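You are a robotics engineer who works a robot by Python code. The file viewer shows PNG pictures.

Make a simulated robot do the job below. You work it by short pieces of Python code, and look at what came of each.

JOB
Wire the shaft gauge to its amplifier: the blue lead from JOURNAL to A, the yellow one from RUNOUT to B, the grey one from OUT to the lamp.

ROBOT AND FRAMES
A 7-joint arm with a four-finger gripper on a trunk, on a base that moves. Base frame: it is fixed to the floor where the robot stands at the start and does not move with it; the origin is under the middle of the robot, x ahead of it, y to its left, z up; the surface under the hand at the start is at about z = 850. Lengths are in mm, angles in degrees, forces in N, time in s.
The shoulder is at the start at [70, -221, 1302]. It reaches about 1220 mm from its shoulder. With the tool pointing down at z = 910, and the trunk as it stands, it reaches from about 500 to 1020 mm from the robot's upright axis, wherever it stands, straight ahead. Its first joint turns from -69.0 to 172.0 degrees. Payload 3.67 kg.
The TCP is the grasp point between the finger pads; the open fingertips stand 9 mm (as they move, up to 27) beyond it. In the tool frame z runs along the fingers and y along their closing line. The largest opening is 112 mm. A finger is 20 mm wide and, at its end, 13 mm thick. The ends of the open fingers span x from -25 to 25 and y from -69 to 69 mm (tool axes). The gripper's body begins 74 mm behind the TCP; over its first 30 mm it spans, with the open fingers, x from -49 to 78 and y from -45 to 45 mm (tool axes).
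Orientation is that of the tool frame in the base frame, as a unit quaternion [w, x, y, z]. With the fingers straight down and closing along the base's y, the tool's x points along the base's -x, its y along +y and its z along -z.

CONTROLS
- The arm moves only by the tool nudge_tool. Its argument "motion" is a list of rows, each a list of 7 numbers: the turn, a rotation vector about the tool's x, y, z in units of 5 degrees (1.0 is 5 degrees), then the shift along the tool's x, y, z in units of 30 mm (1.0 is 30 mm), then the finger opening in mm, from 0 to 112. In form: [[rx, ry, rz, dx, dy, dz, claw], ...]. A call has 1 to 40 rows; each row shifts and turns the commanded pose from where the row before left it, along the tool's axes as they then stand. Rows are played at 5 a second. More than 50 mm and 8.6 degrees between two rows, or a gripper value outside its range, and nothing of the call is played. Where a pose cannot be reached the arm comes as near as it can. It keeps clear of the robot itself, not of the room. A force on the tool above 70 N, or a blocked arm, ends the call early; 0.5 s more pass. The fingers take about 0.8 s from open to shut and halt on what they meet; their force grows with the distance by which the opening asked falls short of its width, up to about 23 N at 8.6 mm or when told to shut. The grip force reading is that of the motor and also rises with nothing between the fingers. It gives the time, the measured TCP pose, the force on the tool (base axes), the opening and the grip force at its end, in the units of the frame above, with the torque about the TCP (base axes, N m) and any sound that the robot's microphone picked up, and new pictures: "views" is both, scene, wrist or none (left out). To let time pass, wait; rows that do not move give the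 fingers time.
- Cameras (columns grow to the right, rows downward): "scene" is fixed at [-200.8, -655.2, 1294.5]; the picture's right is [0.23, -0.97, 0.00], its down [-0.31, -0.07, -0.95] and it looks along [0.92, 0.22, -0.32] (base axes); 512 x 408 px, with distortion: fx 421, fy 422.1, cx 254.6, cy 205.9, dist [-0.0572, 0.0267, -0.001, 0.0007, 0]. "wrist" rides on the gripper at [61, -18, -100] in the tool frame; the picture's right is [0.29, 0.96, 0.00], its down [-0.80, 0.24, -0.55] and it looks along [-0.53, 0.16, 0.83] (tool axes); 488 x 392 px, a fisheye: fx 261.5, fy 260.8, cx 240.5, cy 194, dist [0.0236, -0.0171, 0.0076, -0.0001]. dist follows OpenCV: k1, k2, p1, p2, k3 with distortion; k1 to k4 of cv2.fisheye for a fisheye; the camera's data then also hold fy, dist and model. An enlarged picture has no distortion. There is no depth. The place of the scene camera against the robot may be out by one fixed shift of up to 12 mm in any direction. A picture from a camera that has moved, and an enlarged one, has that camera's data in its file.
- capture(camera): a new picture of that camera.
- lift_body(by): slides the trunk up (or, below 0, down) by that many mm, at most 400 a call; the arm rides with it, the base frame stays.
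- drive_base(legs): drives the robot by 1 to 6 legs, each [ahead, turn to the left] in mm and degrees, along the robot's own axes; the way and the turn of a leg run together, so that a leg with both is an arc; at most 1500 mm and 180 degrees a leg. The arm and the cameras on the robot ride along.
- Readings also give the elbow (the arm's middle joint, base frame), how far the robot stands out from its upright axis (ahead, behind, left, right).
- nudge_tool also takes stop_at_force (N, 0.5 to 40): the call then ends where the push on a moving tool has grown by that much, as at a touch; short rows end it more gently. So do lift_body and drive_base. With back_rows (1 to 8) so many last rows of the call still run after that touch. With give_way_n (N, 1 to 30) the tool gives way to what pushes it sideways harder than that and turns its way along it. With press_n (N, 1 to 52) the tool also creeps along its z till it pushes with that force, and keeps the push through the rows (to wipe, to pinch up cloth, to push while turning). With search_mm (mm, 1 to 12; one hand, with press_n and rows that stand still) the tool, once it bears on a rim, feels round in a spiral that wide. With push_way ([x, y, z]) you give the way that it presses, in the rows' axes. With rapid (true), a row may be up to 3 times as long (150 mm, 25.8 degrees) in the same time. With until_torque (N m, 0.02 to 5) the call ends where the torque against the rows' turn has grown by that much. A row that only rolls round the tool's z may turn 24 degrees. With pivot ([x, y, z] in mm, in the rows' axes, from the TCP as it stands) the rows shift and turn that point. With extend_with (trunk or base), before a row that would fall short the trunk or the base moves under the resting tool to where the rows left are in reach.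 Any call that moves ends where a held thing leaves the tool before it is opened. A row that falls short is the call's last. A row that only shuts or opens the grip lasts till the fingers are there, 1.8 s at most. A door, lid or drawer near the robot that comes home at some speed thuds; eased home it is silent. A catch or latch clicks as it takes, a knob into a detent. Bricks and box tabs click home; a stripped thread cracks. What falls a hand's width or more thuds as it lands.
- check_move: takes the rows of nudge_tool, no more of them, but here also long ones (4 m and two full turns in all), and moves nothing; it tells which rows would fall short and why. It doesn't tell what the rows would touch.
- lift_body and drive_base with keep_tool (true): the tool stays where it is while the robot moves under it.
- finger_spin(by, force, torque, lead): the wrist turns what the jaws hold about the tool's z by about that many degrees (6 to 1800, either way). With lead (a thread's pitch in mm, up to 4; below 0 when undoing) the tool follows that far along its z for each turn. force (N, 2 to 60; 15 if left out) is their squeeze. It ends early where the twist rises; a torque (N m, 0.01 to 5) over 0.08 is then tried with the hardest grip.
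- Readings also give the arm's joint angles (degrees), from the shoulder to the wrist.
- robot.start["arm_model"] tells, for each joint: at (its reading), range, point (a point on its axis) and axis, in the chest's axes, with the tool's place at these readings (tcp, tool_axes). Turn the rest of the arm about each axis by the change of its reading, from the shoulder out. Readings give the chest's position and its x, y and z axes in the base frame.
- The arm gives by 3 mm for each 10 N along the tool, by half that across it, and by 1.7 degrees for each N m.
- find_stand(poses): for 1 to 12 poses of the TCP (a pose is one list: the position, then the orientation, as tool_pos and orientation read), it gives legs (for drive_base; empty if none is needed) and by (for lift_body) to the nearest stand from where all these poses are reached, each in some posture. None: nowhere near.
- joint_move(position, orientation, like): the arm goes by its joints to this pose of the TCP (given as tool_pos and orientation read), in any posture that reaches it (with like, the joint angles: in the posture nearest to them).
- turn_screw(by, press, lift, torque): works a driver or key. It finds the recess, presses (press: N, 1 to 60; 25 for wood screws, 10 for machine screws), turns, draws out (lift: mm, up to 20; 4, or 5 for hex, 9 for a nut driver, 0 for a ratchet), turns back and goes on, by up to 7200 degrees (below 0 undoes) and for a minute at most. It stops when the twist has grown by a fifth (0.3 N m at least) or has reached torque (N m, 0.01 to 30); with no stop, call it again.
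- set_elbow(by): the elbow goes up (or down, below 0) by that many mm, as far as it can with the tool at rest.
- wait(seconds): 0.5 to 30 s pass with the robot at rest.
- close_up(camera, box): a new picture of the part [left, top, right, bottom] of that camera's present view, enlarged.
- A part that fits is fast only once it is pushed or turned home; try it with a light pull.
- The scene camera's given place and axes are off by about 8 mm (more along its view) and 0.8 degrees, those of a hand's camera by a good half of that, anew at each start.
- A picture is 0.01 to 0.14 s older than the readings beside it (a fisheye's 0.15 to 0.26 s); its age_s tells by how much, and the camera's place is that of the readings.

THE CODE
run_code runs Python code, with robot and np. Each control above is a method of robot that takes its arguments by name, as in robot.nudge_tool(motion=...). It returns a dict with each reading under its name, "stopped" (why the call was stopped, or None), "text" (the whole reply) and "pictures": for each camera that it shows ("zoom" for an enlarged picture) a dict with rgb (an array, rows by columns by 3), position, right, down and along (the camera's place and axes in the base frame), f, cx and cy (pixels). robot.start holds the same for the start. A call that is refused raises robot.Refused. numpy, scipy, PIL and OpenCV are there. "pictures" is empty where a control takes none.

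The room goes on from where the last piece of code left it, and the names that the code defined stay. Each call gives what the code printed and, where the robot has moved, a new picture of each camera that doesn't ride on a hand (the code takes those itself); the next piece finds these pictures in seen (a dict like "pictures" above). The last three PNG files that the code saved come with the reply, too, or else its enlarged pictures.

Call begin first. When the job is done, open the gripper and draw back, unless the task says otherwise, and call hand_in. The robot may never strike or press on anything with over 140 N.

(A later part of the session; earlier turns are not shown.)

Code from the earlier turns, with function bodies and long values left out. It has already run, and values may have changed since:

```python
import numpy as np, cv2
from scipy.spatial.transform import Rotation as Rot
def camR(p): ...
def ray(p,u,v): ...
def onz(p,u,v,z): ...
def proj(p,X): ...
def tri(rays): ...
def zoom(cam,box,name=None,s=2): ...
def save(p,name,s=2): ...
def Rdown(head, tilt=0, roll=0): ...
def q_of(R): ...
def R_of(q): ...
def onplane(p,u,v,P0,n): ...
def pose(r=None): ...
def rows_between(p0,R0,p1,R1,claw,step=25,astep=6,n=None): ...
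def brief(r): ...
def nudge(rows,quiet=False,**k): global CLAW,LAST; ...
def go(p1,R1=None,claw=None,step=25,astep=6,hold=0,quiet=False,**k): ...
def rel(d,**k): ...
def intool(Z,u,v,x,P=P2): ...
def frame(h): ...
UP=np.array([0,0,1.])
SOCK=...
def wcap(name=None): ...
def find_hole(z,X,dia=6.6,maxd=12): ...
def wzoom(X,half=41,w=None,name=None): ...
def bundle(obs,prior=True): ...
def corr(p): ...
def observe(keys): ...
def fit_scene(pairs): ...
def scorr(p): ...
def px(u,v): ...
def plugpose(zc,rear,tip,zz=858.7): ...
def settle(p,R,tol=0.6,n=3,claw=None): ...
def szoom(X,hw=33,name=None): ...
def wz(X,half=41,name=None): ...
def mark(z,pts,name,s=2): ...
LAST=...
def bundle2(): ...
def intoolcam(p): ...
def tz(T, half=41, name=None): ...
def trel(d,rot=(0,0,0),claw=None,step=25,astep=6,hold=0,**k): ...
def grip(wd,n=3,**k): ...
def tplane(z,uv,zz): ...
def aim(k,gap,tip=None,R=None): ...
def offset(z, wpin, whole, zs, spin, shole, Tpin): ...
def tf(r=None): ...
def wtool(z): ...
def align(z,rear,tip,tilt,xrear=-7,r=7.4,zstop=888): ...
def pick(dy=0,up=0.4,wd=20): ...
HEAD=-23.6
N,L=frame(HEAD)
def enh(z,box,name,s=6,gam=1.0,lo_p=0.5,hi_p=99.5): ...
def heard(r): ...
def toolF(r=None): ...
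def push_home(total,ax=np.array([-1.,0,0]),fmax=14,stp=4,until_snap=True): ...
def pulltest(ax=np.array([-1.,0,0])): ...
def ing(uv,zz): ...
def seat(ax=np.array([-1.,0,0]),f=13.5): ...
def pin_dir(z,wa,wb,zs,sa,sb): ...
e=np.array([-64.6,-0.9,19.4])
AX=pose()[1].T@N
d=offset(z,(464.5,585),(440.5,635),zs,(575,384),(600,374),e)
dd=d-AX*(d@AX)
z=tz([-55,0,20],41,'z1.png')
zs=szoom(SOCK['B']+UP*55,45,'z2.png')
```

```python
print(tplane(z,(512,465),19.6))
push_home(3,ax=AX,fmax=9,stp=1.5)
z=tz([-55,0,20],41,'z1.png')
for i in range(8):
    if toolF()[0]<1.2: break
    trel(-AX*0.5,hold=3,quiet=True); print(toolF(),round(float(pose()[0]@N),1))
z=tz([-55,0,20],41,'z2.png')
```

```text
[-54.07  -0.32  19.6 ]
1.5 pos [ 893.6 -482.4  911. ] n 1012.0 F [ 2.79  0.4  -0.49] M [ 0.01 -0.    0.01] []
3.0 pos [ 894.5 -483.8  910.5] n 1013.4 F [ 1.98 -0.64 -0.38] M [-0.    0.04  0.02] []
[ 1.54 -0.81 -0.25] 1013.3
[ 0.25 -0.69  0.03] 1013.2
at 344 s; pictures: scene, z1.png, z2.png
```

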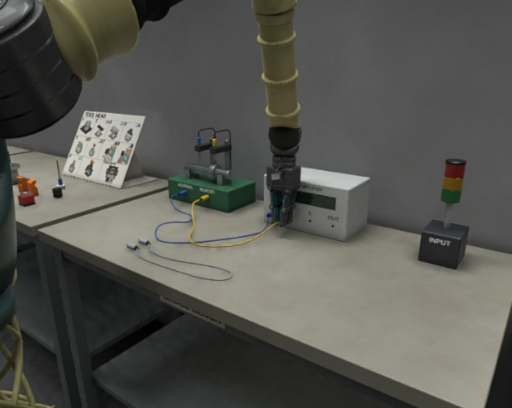

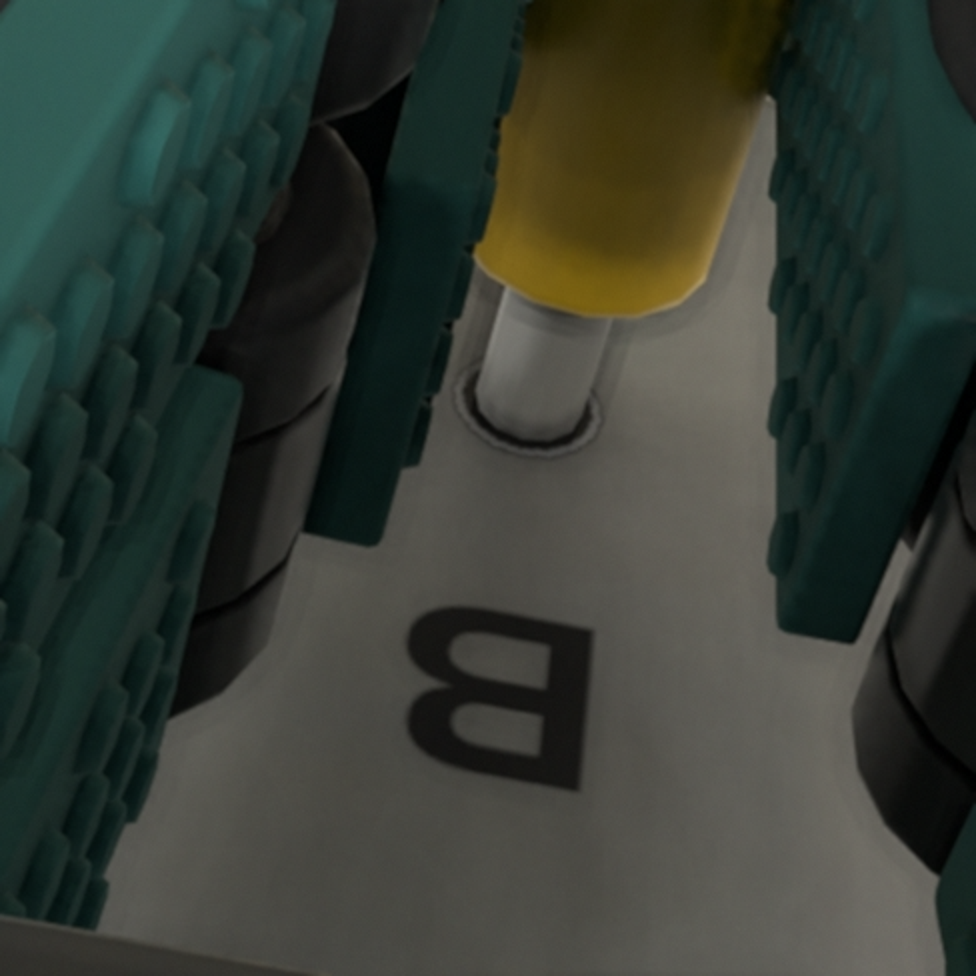

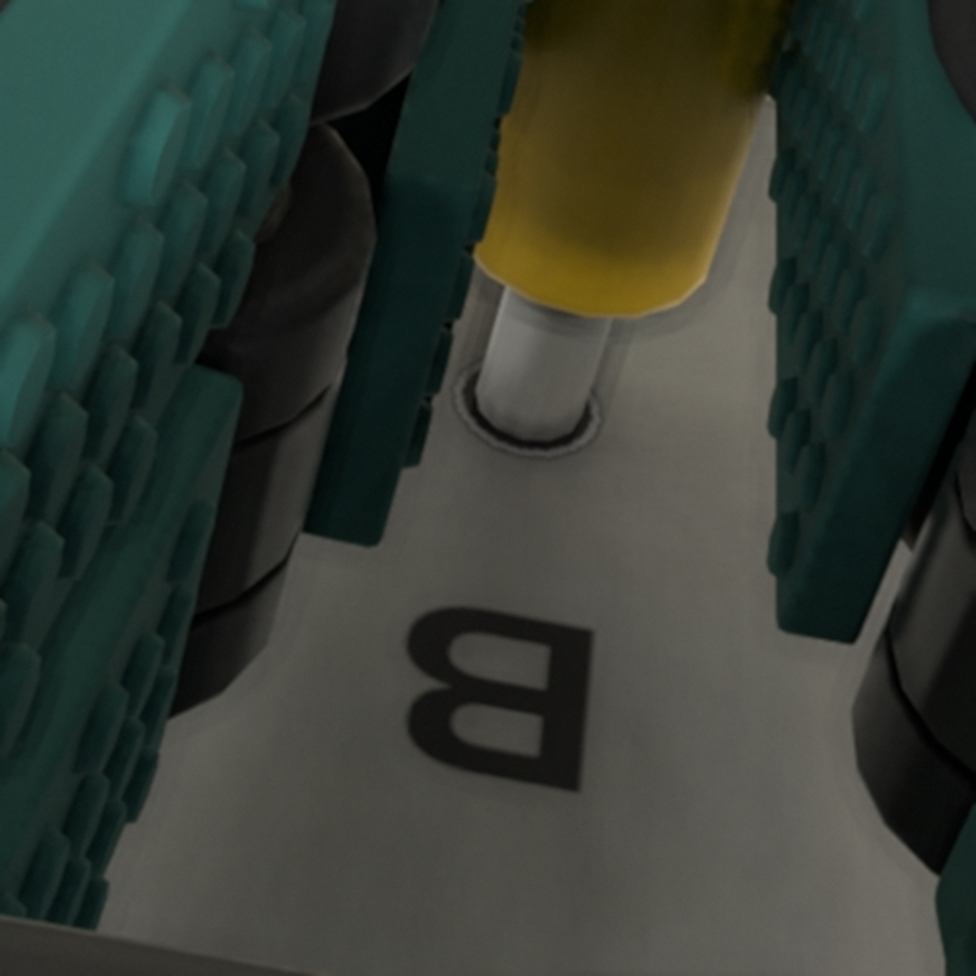

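```python
grip(19,2,quiet=True); grip(25,3)
z=tz([-35,0,20],50,'z1.png')
R1=Rot.from_rotvec([0,-13,0],degrees=True).as_matrix()
d=np.array([-23,0,19.6])-R1@np.array([-20,0,16.5]); print(d)
trel(d,rot=(0,-13,0),astep=1.5,hold=3,stop_at_force=4)
z=tz([-30,0,20],50,'z2.png'); zs=szoom(SOCK['B']+UP*45-N*20,45,'z3.png')
```

```text
t 346.0 pos [ 893.8 -483.6  911.7] head -23.5 pitch -1.4 roll 0.3 F [-0.3, 0.4, -0.3] M [-0.02, -0.02, 0.01] w 24.8 0.0 stop None
    ['mean force: [-0.28, 0.27, -0.07]', "joints allow a turn about the tool's z of: [210.0, -220.0]"]
[0.2  0.   8.02]
t 348.6 pos [ 894.6 -482.   902.1] head -23.4 pitch 11.6 roll 0.1 F [0.3, -0.5, 0.8] M [0.01, 0.0, 0.02] w 24.8 0.2 stop None
    ['mean force: [0.47, -0.28, 0.13]', "joints allow a turn about the tool's z of: [220.0, -240.0]"]
at 349 s; pictures: scene, z1.png, z2.png, z3.png
```

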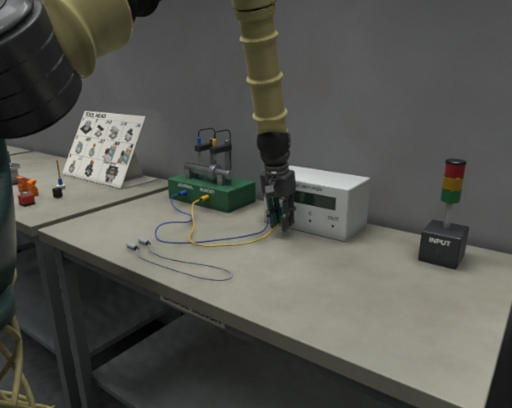

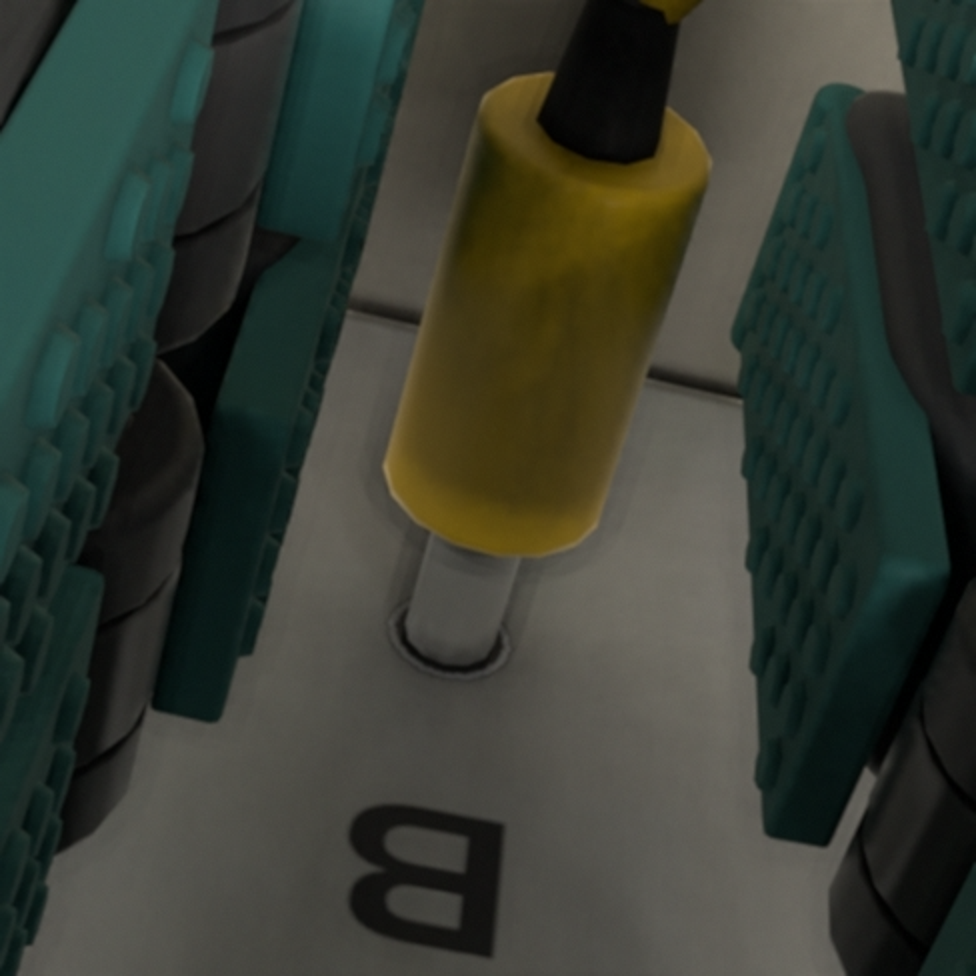

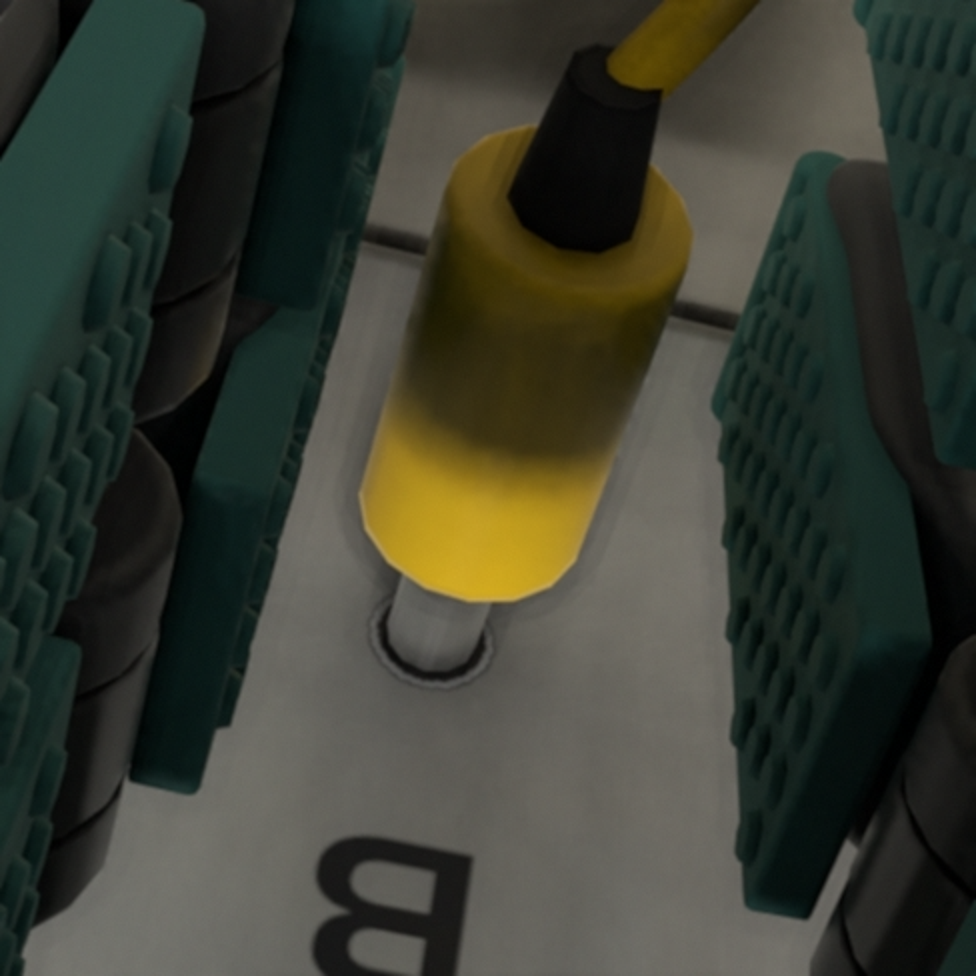

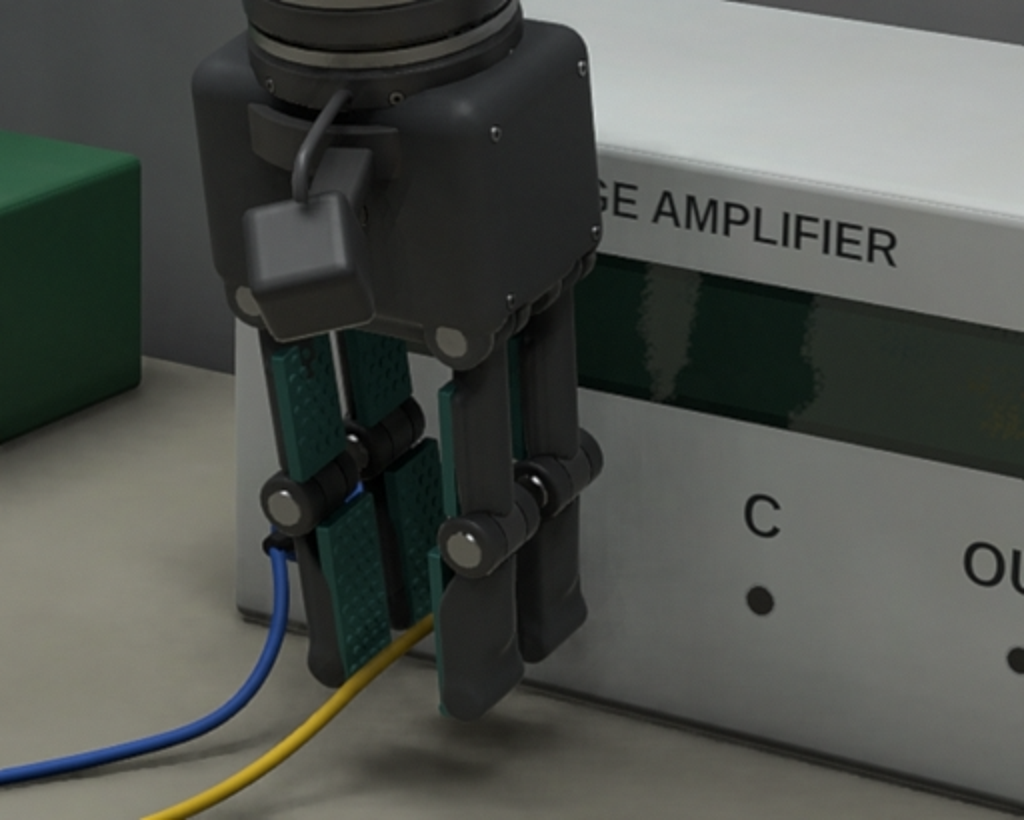

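```python
a_=tplane(z,(568,212),13.4); b_=tplane(z,(432,640),22); print(a_,b_)
trel([0,a_[1]+0.4,0],hold=2,quiet=True)
grip(19,2,quiet=True); grip(0,4); tf()
AX=pose()[1].T@N; print(AX)
push_home(18,ax=AX,fmax=16,stp=3)
z=tz([-40,0,20],41,'z1.png'); zs=szoom(SOCK['B']+UP*45-N*20,45,'z2.png')
```

```text
[-5.   -1.92 13.4 ] [-45.58  -1.41  22.  ]
t 351.5 pos [ 893.7 -483.5  904.6] head -23.4 pitch 11.6 roll 0.1 F [0.5, 1.3, 0.0] M [0.04, 0.01, 0.03] w 14.9 22.9 stop None
    ['mean force: [0.0, 0.21, 0.07]', "joints allow a turn about the tool's z of: [220.0, -240.0]"]
   tool F [ 0.07  0.19 -0.09] tool M [-0.04  0.03 -0.02]
[-0.98 -0.    0.2 ]
3 pos [ 894.5 -485.   902.2] n 1013.9 F [ 3.85  3.2  -2.11] M [-0.06  0.01 -0.17] []
6 pos [ 895.7 -486.   903. ] n 1015.4 F [ 6.92  1.97 -2.68] M [-0.04  0.03 -0.11] []
9 pos [ 897.6 -485.   903.5] n 1016.7 F [10.97  1.97 -3.91] M [-0.05  0.09 -0.09] []
12 pos [ 901.3 -486.9  903.6] n 1020.8 F [ 8.34  1.45 -3.58] M [ 0.    0.01 -0.07] []
15 pos [ 903.5 -487.5  904. ] n 1023.1 F [ 8.69 -0.45 -5.3 ] M [ 0.02 -0.04  0.06] []
18 pos [ 907.  -489.2  903.9] n 1027.0 F [ 8.61  0.8  -1.73] M [0.01 0.14 0.01] ['heard: snap']
at 361 s; pictures: scene, z1.png, z2.png
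```

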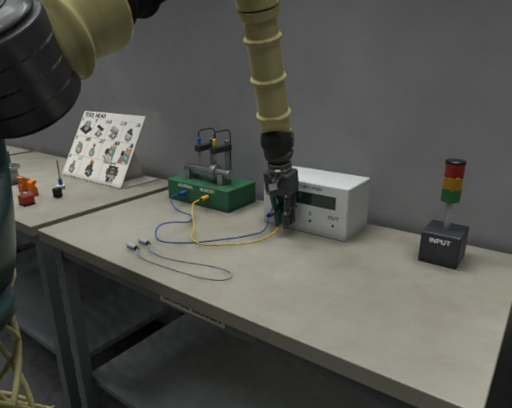

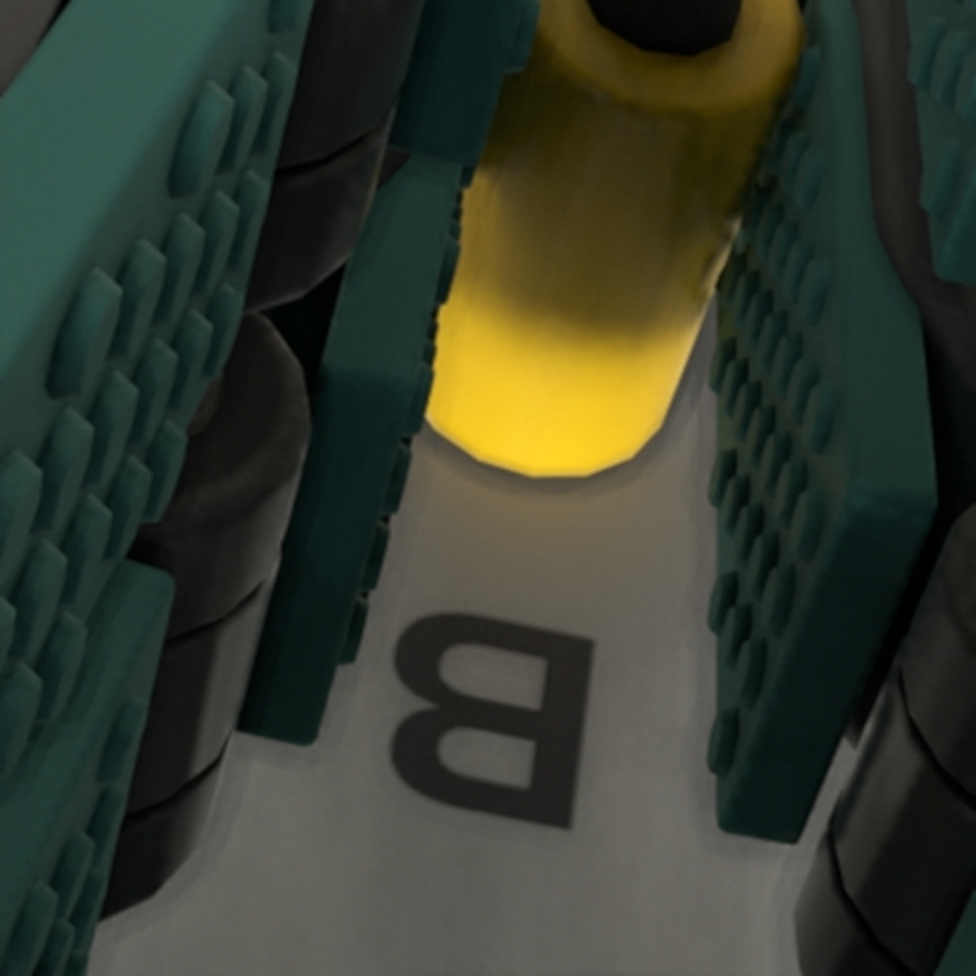

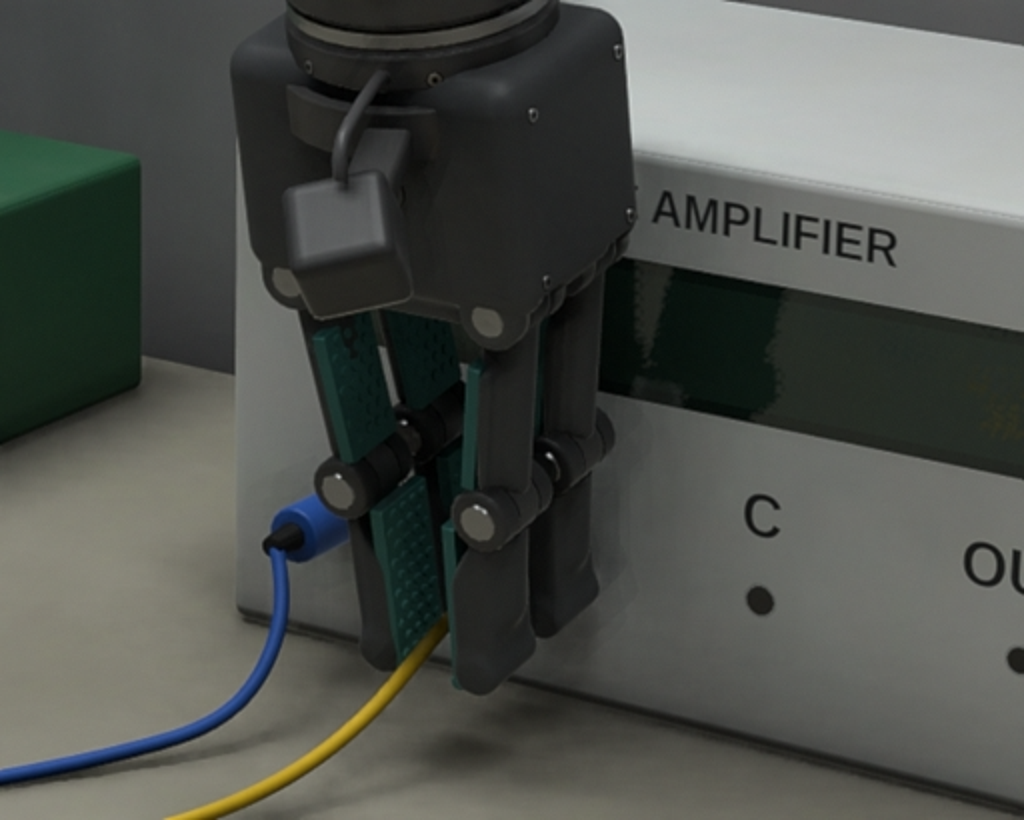

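```python
seat(AX); pulltest(AX)
grip(21,2,quiet=True); grip(30,2)
trel([2,0,-30],step=4,stop_at_force=4); trel([40,0,-70],step=15)
go(pose()[0]-N*60+UP*20,Rdown(HEAD),step=15,quiet=True)
go([790,-220,1010],Rdown(20),step=25,quiet=True)
_=szoom(SOCK['B']-N*15+L*20,35,'z2.png')
go([712,-150,960],Rdown(66.3),step=25,claw=60,hold=3)
z=tz([-15,0,100],75,'z1.png')
```

```text
seat [10.02  0.25 -3.57] 1027.5 []
seat [10.64  0.4  -2.37] 1027.5 []
seat [11.4   0.27 -1.77] 1027.5 []
seat [14.58  1.11 -2.72] 1027.5 []
seat [18.22  1.47 -5.23] 1027.9 []
[ 7.7  -0.81 -3.23] 1027.8 []
[ 6.1  -1.91 -1.15] 1027.8 []
[ 4.72 -1.04 -0.96] 1027.8 []
[ 4.51 -0.85 -1.14] 1027.8 []
[ 2.82 -0.09 -0.59] 1027.8 []
[ 2.42  0.31 -0.42] 1027.8 []
[ 1.74 -1.77 -0.49] 1027.7 []
[-0.32 -1.74  0.01] 1027.7 []
[-0.62 -2.8   0.21] 1027.7 []
[-2.14 -0.94  0.32] 1027.7 []
back [-0.93 -1.82  0.23] 1027.7 []
back [-1.05 -1.54  0.16] 1027.7 []
back [ 2.52 -1.14 -0.82] 1027.7 []
t 380.7 pos [ 907.2 -489.2  904.1] head -23.6 pitch 11.7 roll 0.2 F [0.0, 1.0, 0.5] M [-0.03, 0.01, 0.03] w 29.6 0.1 stop None
    ['mean force: [-0.22, -0.15, -0.14]', "joints allow a turn about the tool's z of: [220.0, -240.0]"]
t 382.7 pos [ 901.3 -484.7  932.7] head -23.6 pitch 11.7 roll 0.2 F [-0.3, -0.1, -0.4] M [0.02, 0.02, 0.0] w 29.6 0.0 stop None
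    ["joints allow a turn about the tool's z of: [220.0, -240.0]"]
t 384.5 pos [ 852.6 -464.9  994.6] head -23.6 pitch 11.7 roll 0.2 F [0.3, -0.8, 0.0] M [0.02, -0.01, 0.0] w 29.6 0.0 stop None
    ["joints allow a turn about the tool's z of: [230.0, -240.0]"]
t 390.5 pos [ 710.5 -149.1  961.2] head 66.2 pitch 0.1 roll -0.1 F [-0.1, 0.3, 0.2] M [0.01, -0.04, -0.02] w 59.5 0.0 stop None
    ['mean force: [-0.32, -0.31, -0.05]', "joints allow a turn about the tool's z of: [170.0, -190.0]"]
at 391 s; pictures: scene, z2.png, z1.png
```

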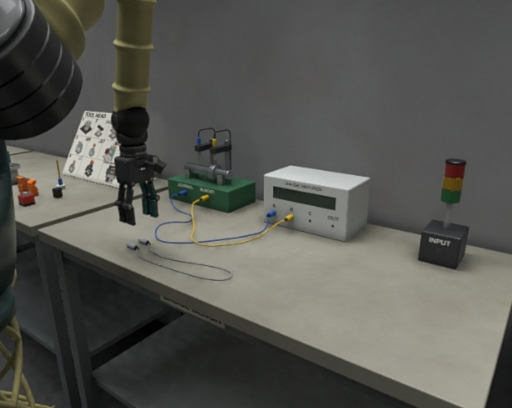

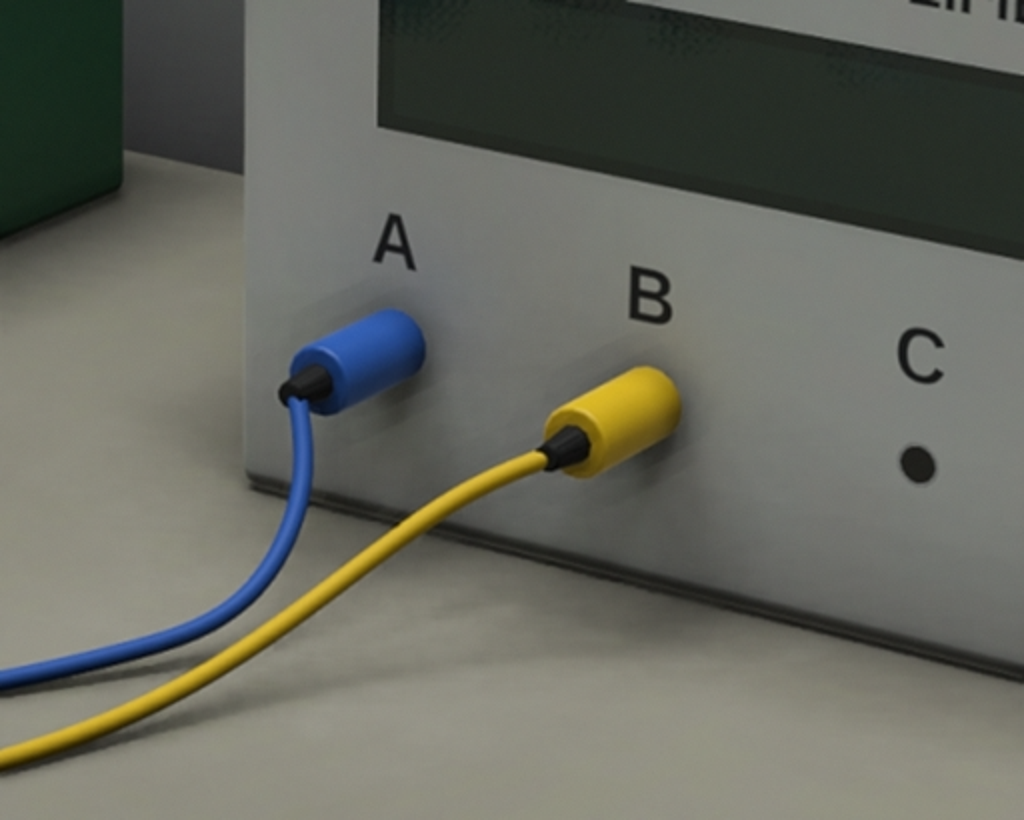

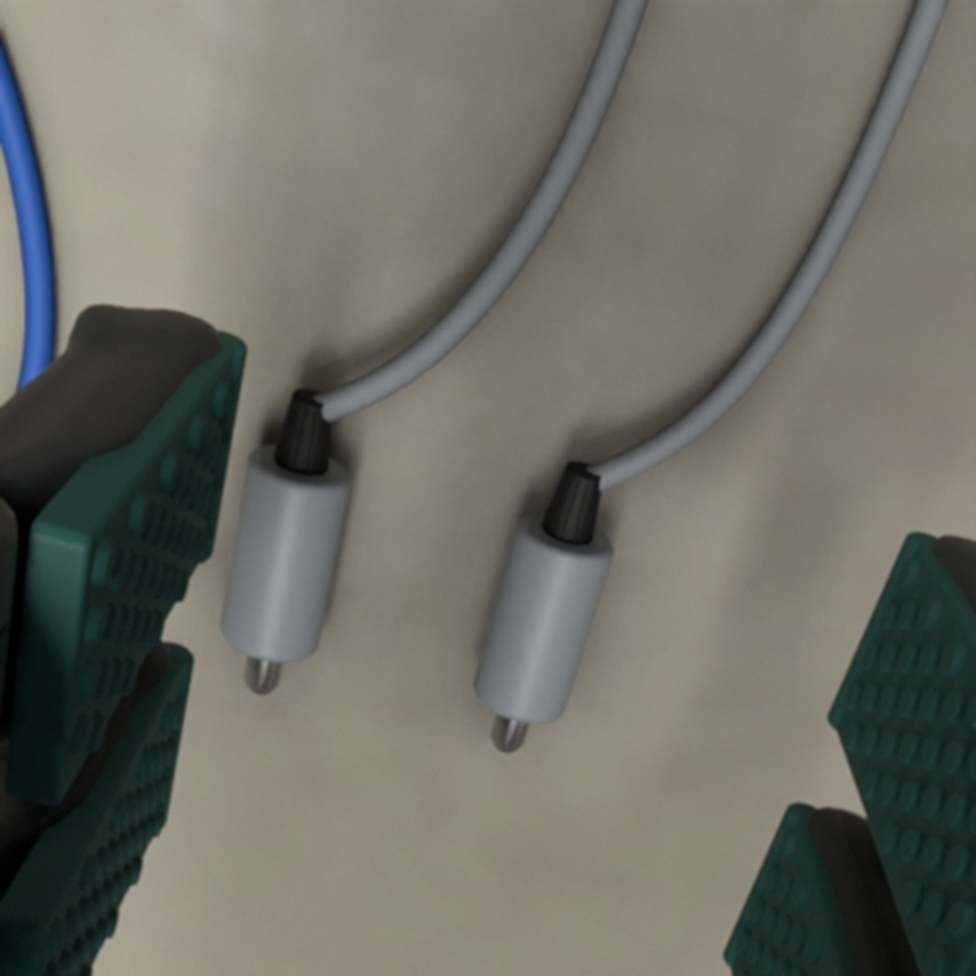

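```python
zb=wtool(z)
G1=plugpose(zb,(299,470),(262,682),857.8); G2=plugpose(zb,(567,540),(507,740),857.8)
for a,h in (G1,G2):
    Rg=Rdown(h); g=a-Rg@np.array([-6,0,19.5])
    print('far cable',[ing(uv,853) for uv in [(330,405),(385,382),(440,340),(490,285),(540,210),(585,130)]])
    print('near cable',[ing(uv,853) for uv in [(600,478),(650,452),(705,415),(760,350),(810,270)]])
    print('plugs',ing((299,470),858),ing((567,540),858),'blue',[ing(uv,852) for uv in [(10,80),(35,220),(38,340)]])
print('dia',ing((523,528),858),ing((612,552),858))
```

```text
rear [ 743.61 -146.84  857.8 ] tip [ 756.83 -115.06  857.8 ] len 34.42029390596823 head 67.40788772992654
rear [ 707.68 -131.52  857.8 ] tip [ 721.32 -100.04  857.8 ] len 34.30977943437855 head 66.58145647320741
far cable [array([2.53, 2.28]), array([7.67, 9.11]), array([15.23, 15.27]), array([24.03, 20.21]), array([34.87, 24.34]), array([45.57, 27.49])]
near cable [array([ 2.12, 41.72]), array([ 7.63, 47.58]), array([14.72, 53.52]), array([25.23, 58.05]), array([36.89, 61.05])]
plugs [-5.92  0.02] [-6.26 39.03] blue [array([ 32.34, -43.85]), array([ 16.36, -39.65]), array([  0.72, -38.17])]
far cable [array([  2.34, -36.9 ]), array([  7.58, -30.15]), array([ 15.22, -24.09]), array([ 24.09, -19.28]), array([ 34.99, -15.31]), array([ 45.73, -12.31])]
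near cable [array([2.49, 2.55]), array([8.09, 8.32]), array([15.26, 14.16]), array([25.83, 18.54]), array([37.54, 21.37])]
plugs [ -6.15 -39.04] [-5.92 -0.02] blue [array([ 31.48, -83.45]), array([ 15.56, -79.03]), array([ -0.05, -77.32])]
dia [-5.89 -6.59] [-5.92  6.75]
at 391 s; pictures: none, as the robot has not moved
```

```python
a,h=G1; Rg=Rdown(h); g=a-Rg@np.array([11,0,19.5]); g[2]=915
go(g,Rg,claw=30,step=12,hold=3)
z=tz([0,0,55],75,'z1.png')
```

```text
t 392.4 pos [ 748.9 -136.4  916. ] head 67.6 pitch 0.0 roll 0.0 F [-0.3, 0.3, -0.8] M [0.0, 0.01, 0.05] w 29.3 0.1 stop None
    ['mean force: [0.11, -0.17, -0.19]', "joints allow a turn about the tool's z of: [170.0, -180.0]"]
at 392 s; pictures: scene, z1.png
```

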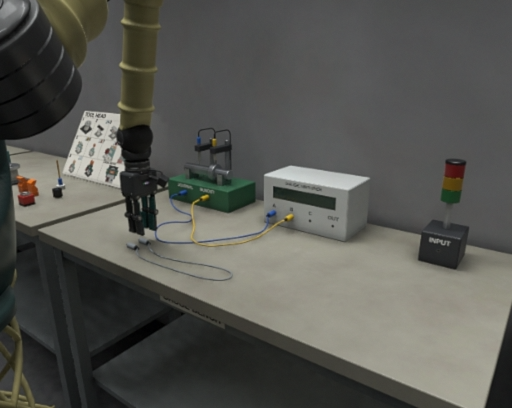

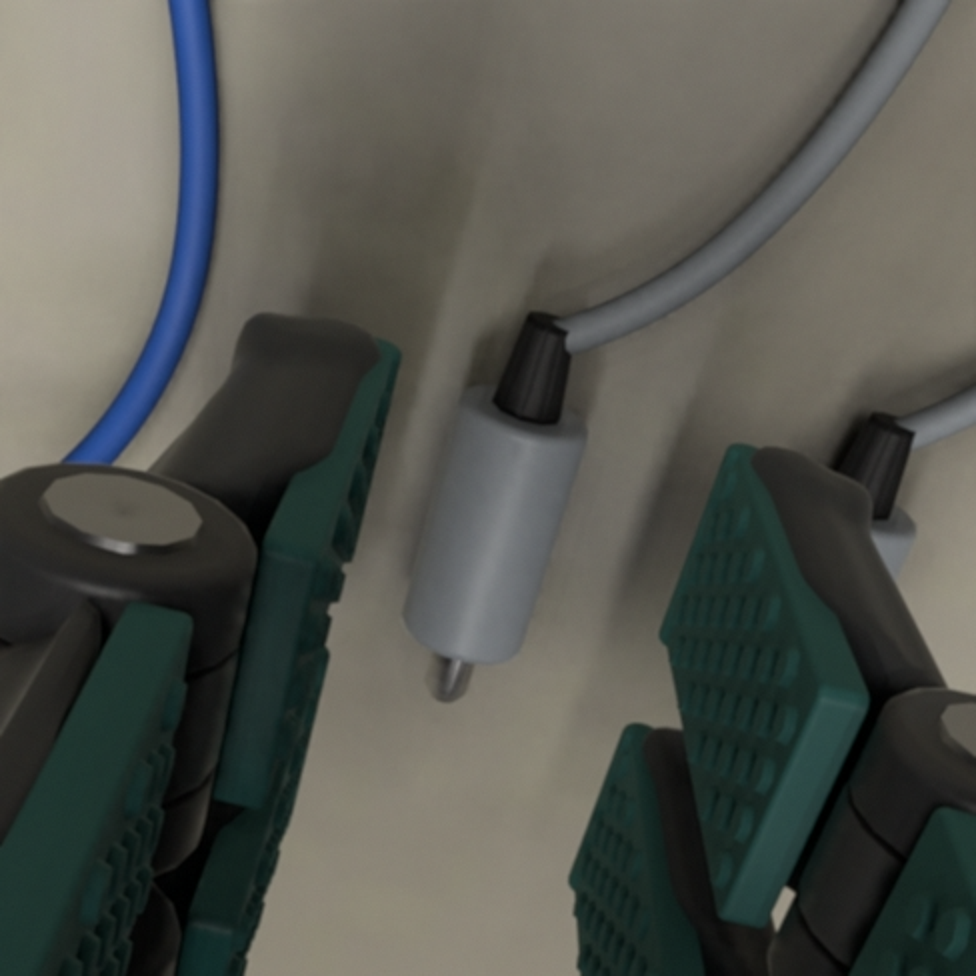

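```python
align(z,(524,418),(448,686),0,xrear=12,r=7.0,zstop=886)
z=tz([0,0,30],70,'z2.png')
pick(0,up=0.5)
trel([0,0,-3],quiet=True); trel([-50,8,0],step=5)
r=rel([0,0,-6],step=0.7,stop_at_force=2)
grip(20,2,quiet=True); grip(30,2,quiet=True)
trel([0,0,-25],step=5,quiet=True); trel([18,0,-10],step=10,hold=3)
z=tz([-5,0,55],75,'z1.png')
```

```text
rear [ 745.13 -147.18  857.4 ] tip [ 758.05 -115.41  857.4 ] len 34.300107524101286 head 67.88310916771074
grasp TCP [ 749.65 -136.07  877.4 ]
t 393.9 pos [ 749.1 -136.9  884. ] head 67.7 pitch 0.1 roll -0.1 F [0.7, 0.4, 0.4] M [-0.02, -0.02, -0.02] w 29.3 0.1 stop None
    ['mean force: [0.23, -0.46, -0.09]', "joints allow a turn about the tool's z of: [190.0, -180.0]"]
t 396.3 pos [ 749.4 -135.8  877.3] head 67.7 pitch 0.1 roll -0.1 F [-1.5, 0.0, 0.5] M [0.0, 0.0, 0.0] w 29.3 0.0 stop stopped in row 9: the force on the tool changed by as much as was asked; the commanded pose now lies on the row's line, as far along as the tool got
    ["joints allow a turn about the tool's z of: [190.0, -180.0]", "stopped in row 9: the force on the tool changed by as much as was asked; the commanded pose now lies on the row's line, as far along as the tool got"]
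t 398.7 pos [ 748.4 -135.2  877.5] head 67.7 pitch 0.1 roll -0.1 F [0.2, -0.4, 1.1] M [0.0, -0.01, 0.02] w 14.7 22.7 stop None
    ['mean force: [-0.36, 0.09, 0.28]', "joints allow a turn about the tool's z of: [190.0, -180.0]"]
t 401.8 pos [761.1 -86.6 881.9] head 67.7 pitch 0.1 roll -0.1 F [-0.5, -0.3, -0.6] M [0.0, 0.01, -0.01] w 14.7 23.1 stop None
    ["joints allow a turn about the tool's z of: [140.0, -190.0]"]
t 403.8 pos [760.7 -87.8 878.3] head 67.7 pitch 0.2 roll 0.0 F [0.3, -0.1, 1.1] M [0.01, 0.0, 0.03] w 14.7 23.0 stop stopped in row 7: the force on the tool changed by as much as was asked; the commanded pose now lies on the row's line, as far along as the tool got
    ["joints allow a turn about the tool's z of: [140.0, -190.0]", "stopped in row 7: the force on the tool changed by as much as was asked; the commanded pose now lies on the row's line, as far along as the tool got"]
t 408.0 pos [ 753.9 -104.1  912.9] head 67.7 pitch 0.2 roll 0.0 F [0.3, -0.6, -0.5] M [0.01, -0.01, 0.04] w 30.0 0.1 stop None
    ['mean force: [-0.12, -0.06, -0.28]', "joints allow a turn about the tool's z of: [140.0, -180.0]"]
at 408 s; pictures: scene, z2.png, z1.png
```

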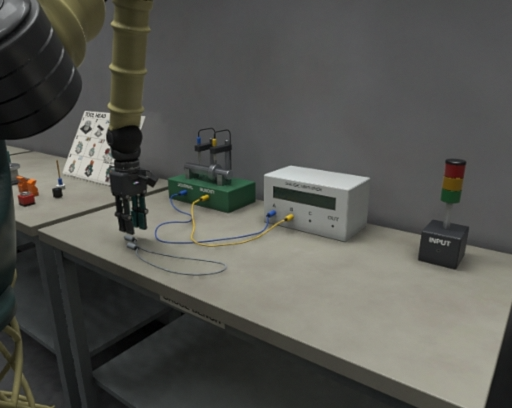

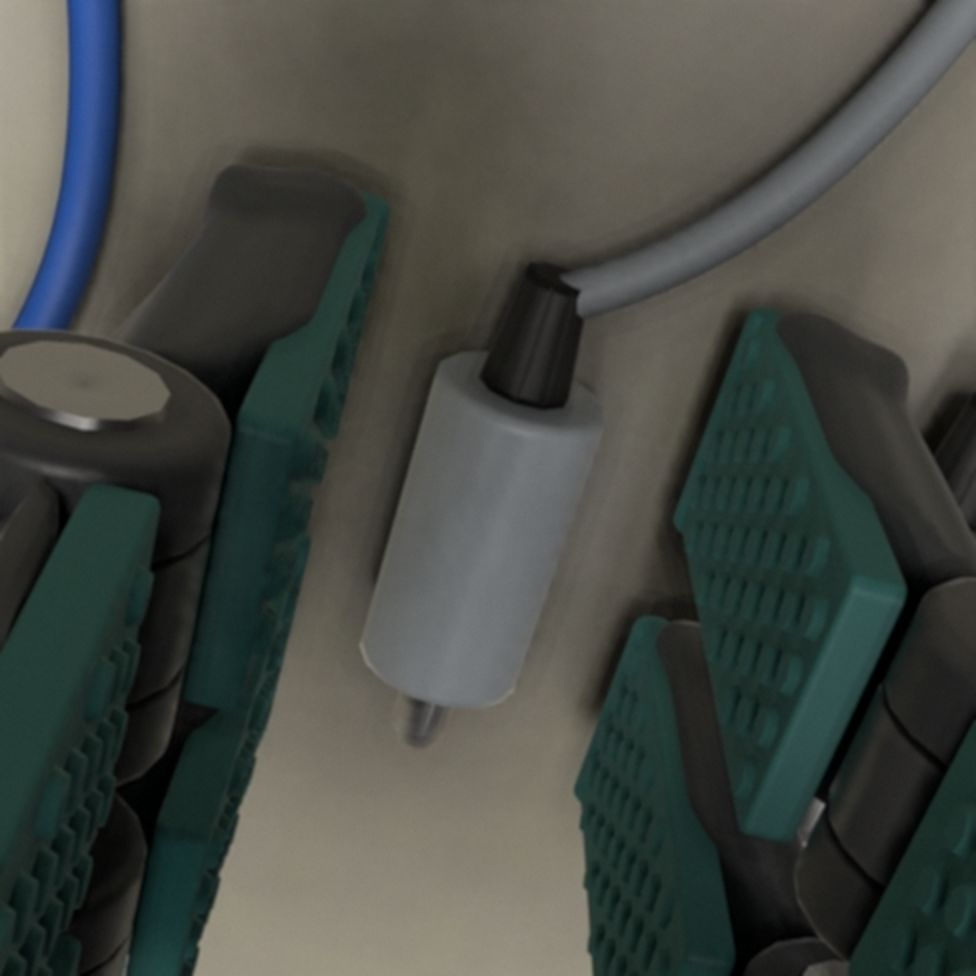

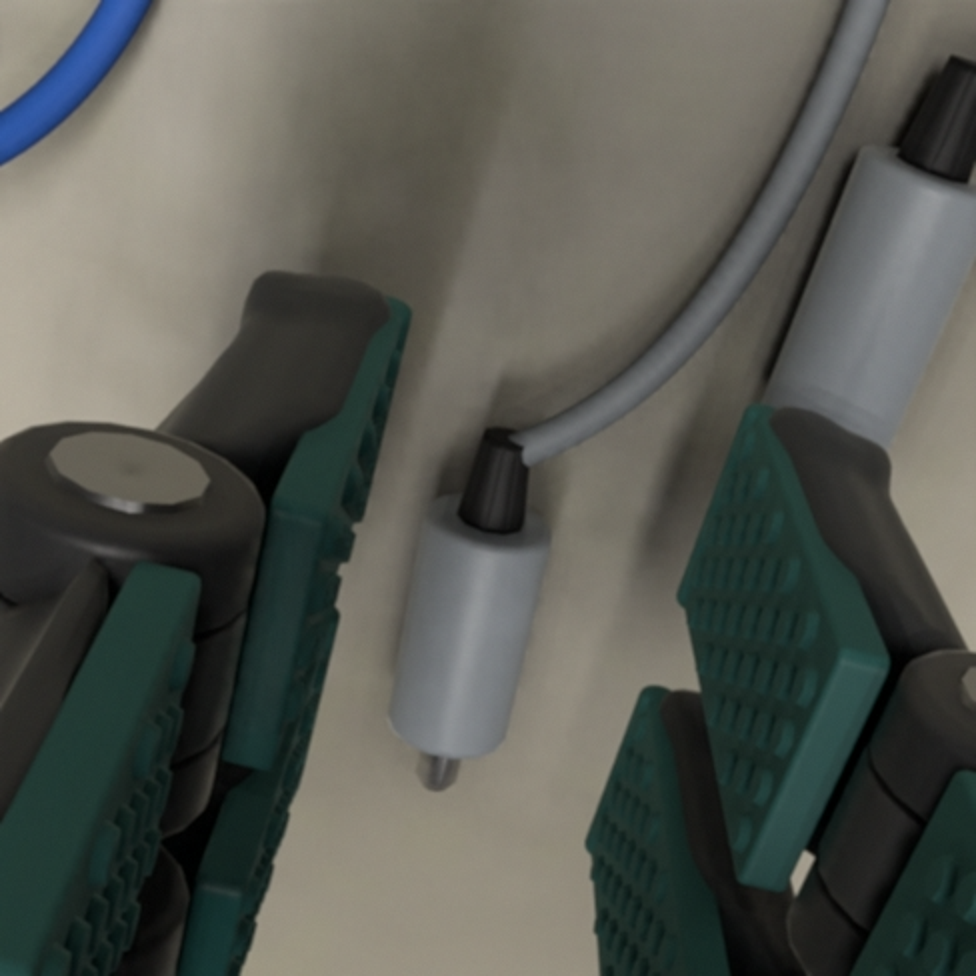

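```python
zb=wtool(z); a,h=plugpose(zb,(488,527),(437,776),857.4)
Rg=Rdown(h); g=a-Rg@np.array([-6,0,19.5])
print('cable',[ing(uv,853) for uv in [(530,445),(580,420),(640,375),(700,315),(760,235),(810,140)]])
print('other plug',ing((860,150),857.4),ing((770,392),857.4),ing((930,165),857.4))
```

```text
rear [757.49 -99.33 857.4 ] tip [768.15 -66.82 857.4 ] len 34.21395066820199 head 71.84652575343236
cable [array([2.71, 2.97]), array([6.69, 7.79]), array([13.  , 13.06]), array([20.65, 17.74]), array([29.91, 21.65]), array([39.81, 23.93])]
other plug [40.66 28.12] [15.51 26.46] [40.76 35.27]
at 408 s; pictures: none, as the robot has not moved
```

```python
align(z,(488,527),(437,776),0,xrear=13,r=7.0,zstop=886)
z=tz([0,0,30],70,'z2.png')
pick(0,up=0.5)
trel([0,0,-3],quiet=True); trel([-45,-8,0],step=5)
r=rel([0,0,-6],step=0.7,stop_at_force=2)
grip(20,2,quiet=True); grip(30,2,quiet=True)
trel([0,0,-25],step=5,quiet=True); trel([18,0,-10],step=10,claw=44,hold=3)
z=tz([-5,0,55],75,'z1.png')
```

```text
rear [757.49 -99.33 857.4 ] tip [768.15 -66.82 857.4 ] len 34.21395066820199 head 71.84652575343236
grasp TCP [761.54 -86.98 877.4 ]
t 409.7 pos [761.3 -86.7 886.1] head 71.9 pitch 0.2 roll -0.1 F [-1.0, 1.0, 0.3] M [-0.02, -0.01, 0.03] w 30.0 0.0 stop None
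    ['mean force: [-0.26, -0.21, -0.12]', "joints allow a turn about the tool's z of: [140.0, -180.0]"]
t 412.4 pos [761.2 -87.9 876.5] head 71.9 pitch 0.2 roll -0.1 F [-0.1, -0.8, 1.2] M [-0.05, 0.03, -0.03] w 30.0 0.1 stop stopped in row 11: the force on the tool changed by as much as was asked; the commanded pose now lies on the row's line, as far along as the tool got
    ["joints allow a turn about the tool's z of: [140.0, -180.0]", "stopped in row 11: the force on the tool changed by as much as was asked; the commanded pose now lies on the row's line, as far along as the tool got"]
t 414.7 pos [761.9 -87.  878.4] head 71.9 pitch 0.2 roll -0.1 F [-0.5, 0.1, -0.4] M [0.0, -0.01, 0.02] w 15.0 22.5 stop None
    ['mean force: [-0.09, -0.19, -0.22]', "joints allow a turn about the tool's z of: [140.0, -180.0]"]
t 417.7 pos [783.7 -46.6 881.6] head 71.9 pitch 0.2 roll -0.1 F [0.3, 0.7, -0.9] M [-0.01, -0.01, 0.0] w 15.0 22.5 stop None
    ["joints allow a turn about the tool's z of: [110.0, -180.0]"]
t 419.6 pos [781.9 -46.5 878.6] head 71.9 pitch 0.2 roll -0.1 F [0.1, 0.4, 0.7] M [-0.05, 0.03, -0.01] w 15.0 22.8 stop stopped in row 6: the force on the tool changed by as much as was asked; the commanded pose now lies on the row's line, as far along as the tool got
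    ["joints allow a turn about the tool's z of: [110.0, -180.0]", "stopped in row 6: the force on the tool changed by as much as was asked; the commanded pose now lies on the row's line, as far along as the tool got"]
t 423.8 pos [776.6 -64.4 913.8] head 71.9 pitch 0.2 roll -0.1 F [0.0, -0.4, 0.7] M [-0.01, -0.01, 0.02] w 44.0 0.0 stop None
    ['mean force: [-0.18, 0.23, 0.2]', "joints allow a turn about the tool's z of: [110.0, -180.0]"]
at 424 s; pictures: scene, z2.png, z1.png
```

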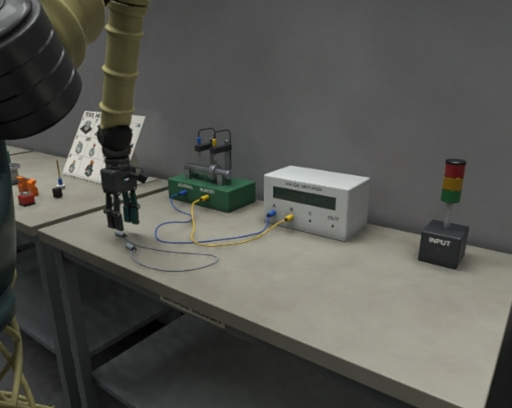

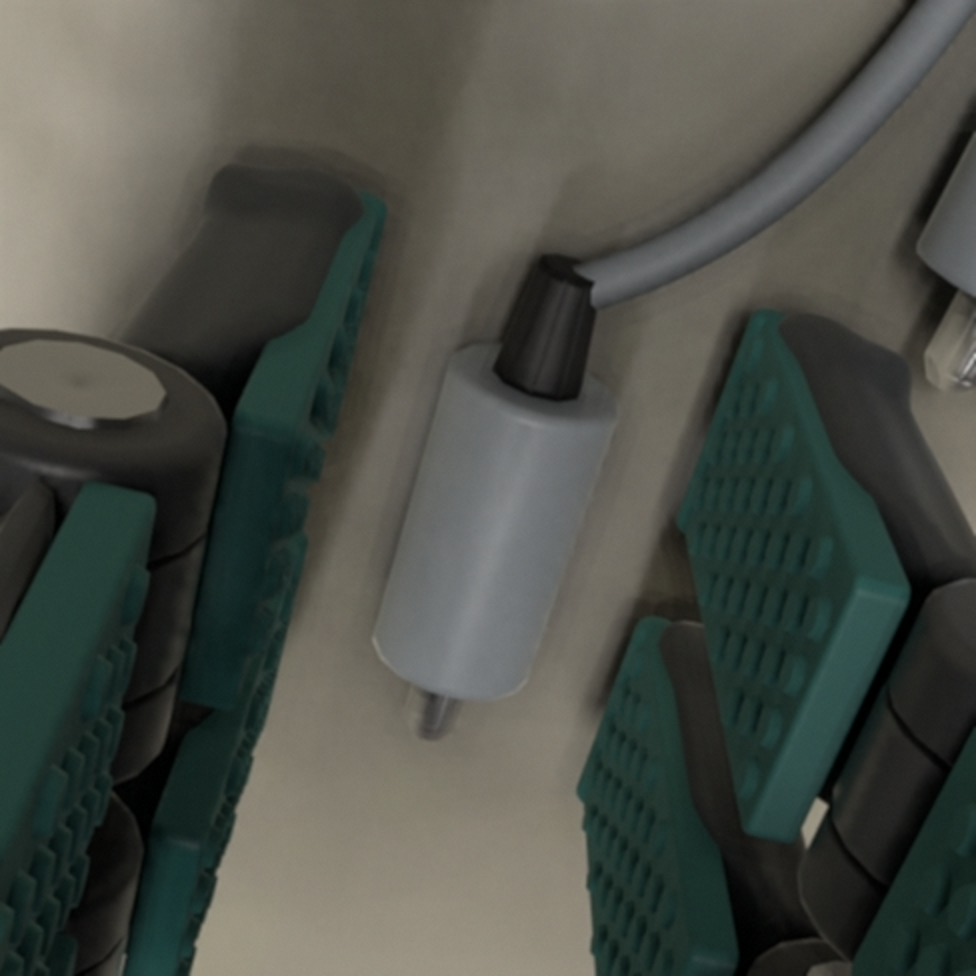

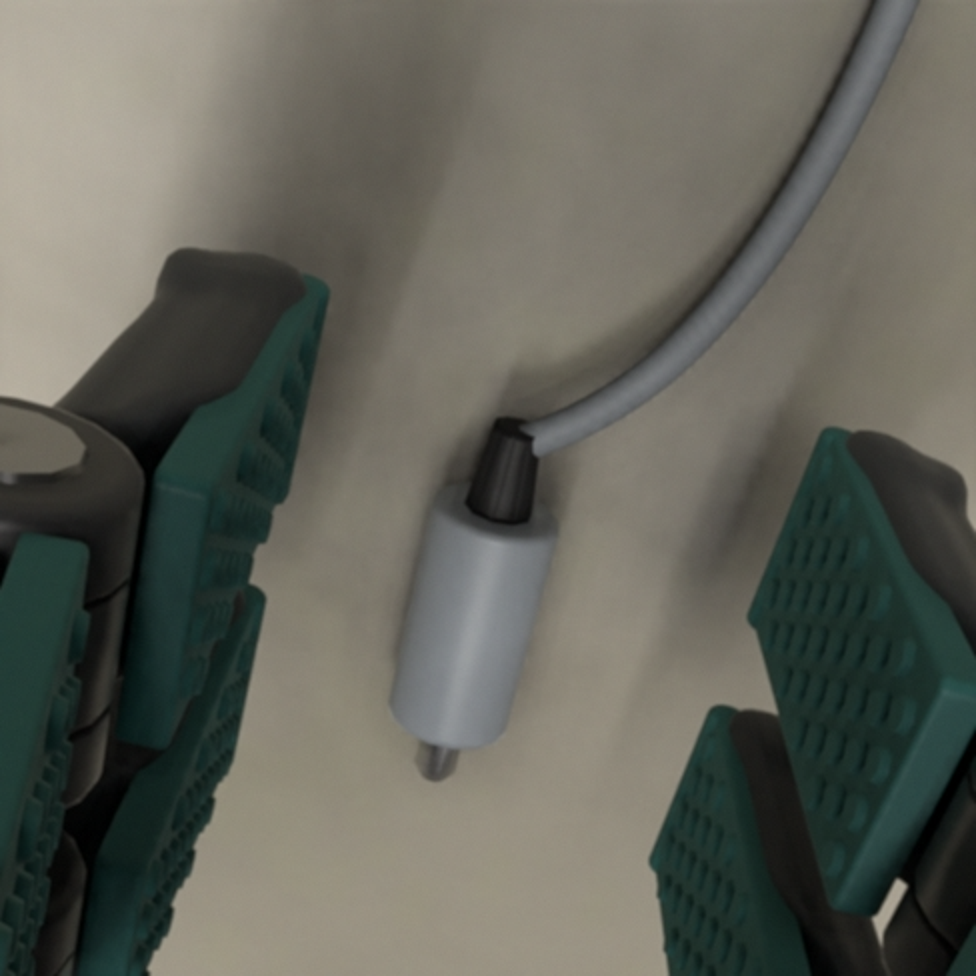

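```python
grip(52,2,quiet=True)
align(z,(494,518),(437,766),0,xrear=-5.5,r=7.2,zstop=886)
z=tz([-10,0,30],85,'z1.png')
trel([0,0,6.5],step=1.3,stop_at_force=2.5)
nudge([[0,0,0,0,0,0,wd] for wd in (45,38,31,25,25)],quiet=True)
z=tz([-15,0,20],70,'z2.png')
```

```text
rear [779.4  -60.45 857.6 ] tip [788.33 -27.56 857.6 ] len 34.07939108470827 head 74.79535018493118
grasp TCP [777.95 -65.75 877.4 ]
t 426.1 pos [778.4 -65.  886.8] head 74.6 pitch -0.2 roll -0.0 F [0.0, 0.2, -0.7] M [0.0, -0.03, -0.02] w 51.9 0.1 stop None
    ['mean force: [0.01, 0.0, 0.03]', "joints allow a turn about the tool's z of: [120.0, -180.0]"]
t 427.5 pos [777.8 -65.6 879.9] head 74.6 pitch -0.2 roll -0.1 F [-0.8, -0.3, 0.7] M [0.0, -0.01, 0.01] w 51.9 0.1 stop None
    ["joints allow a turn about the tool's z of: [120.0, -180.0]"]
at 430 s; pictures: scene, z1.png, z2.png
```

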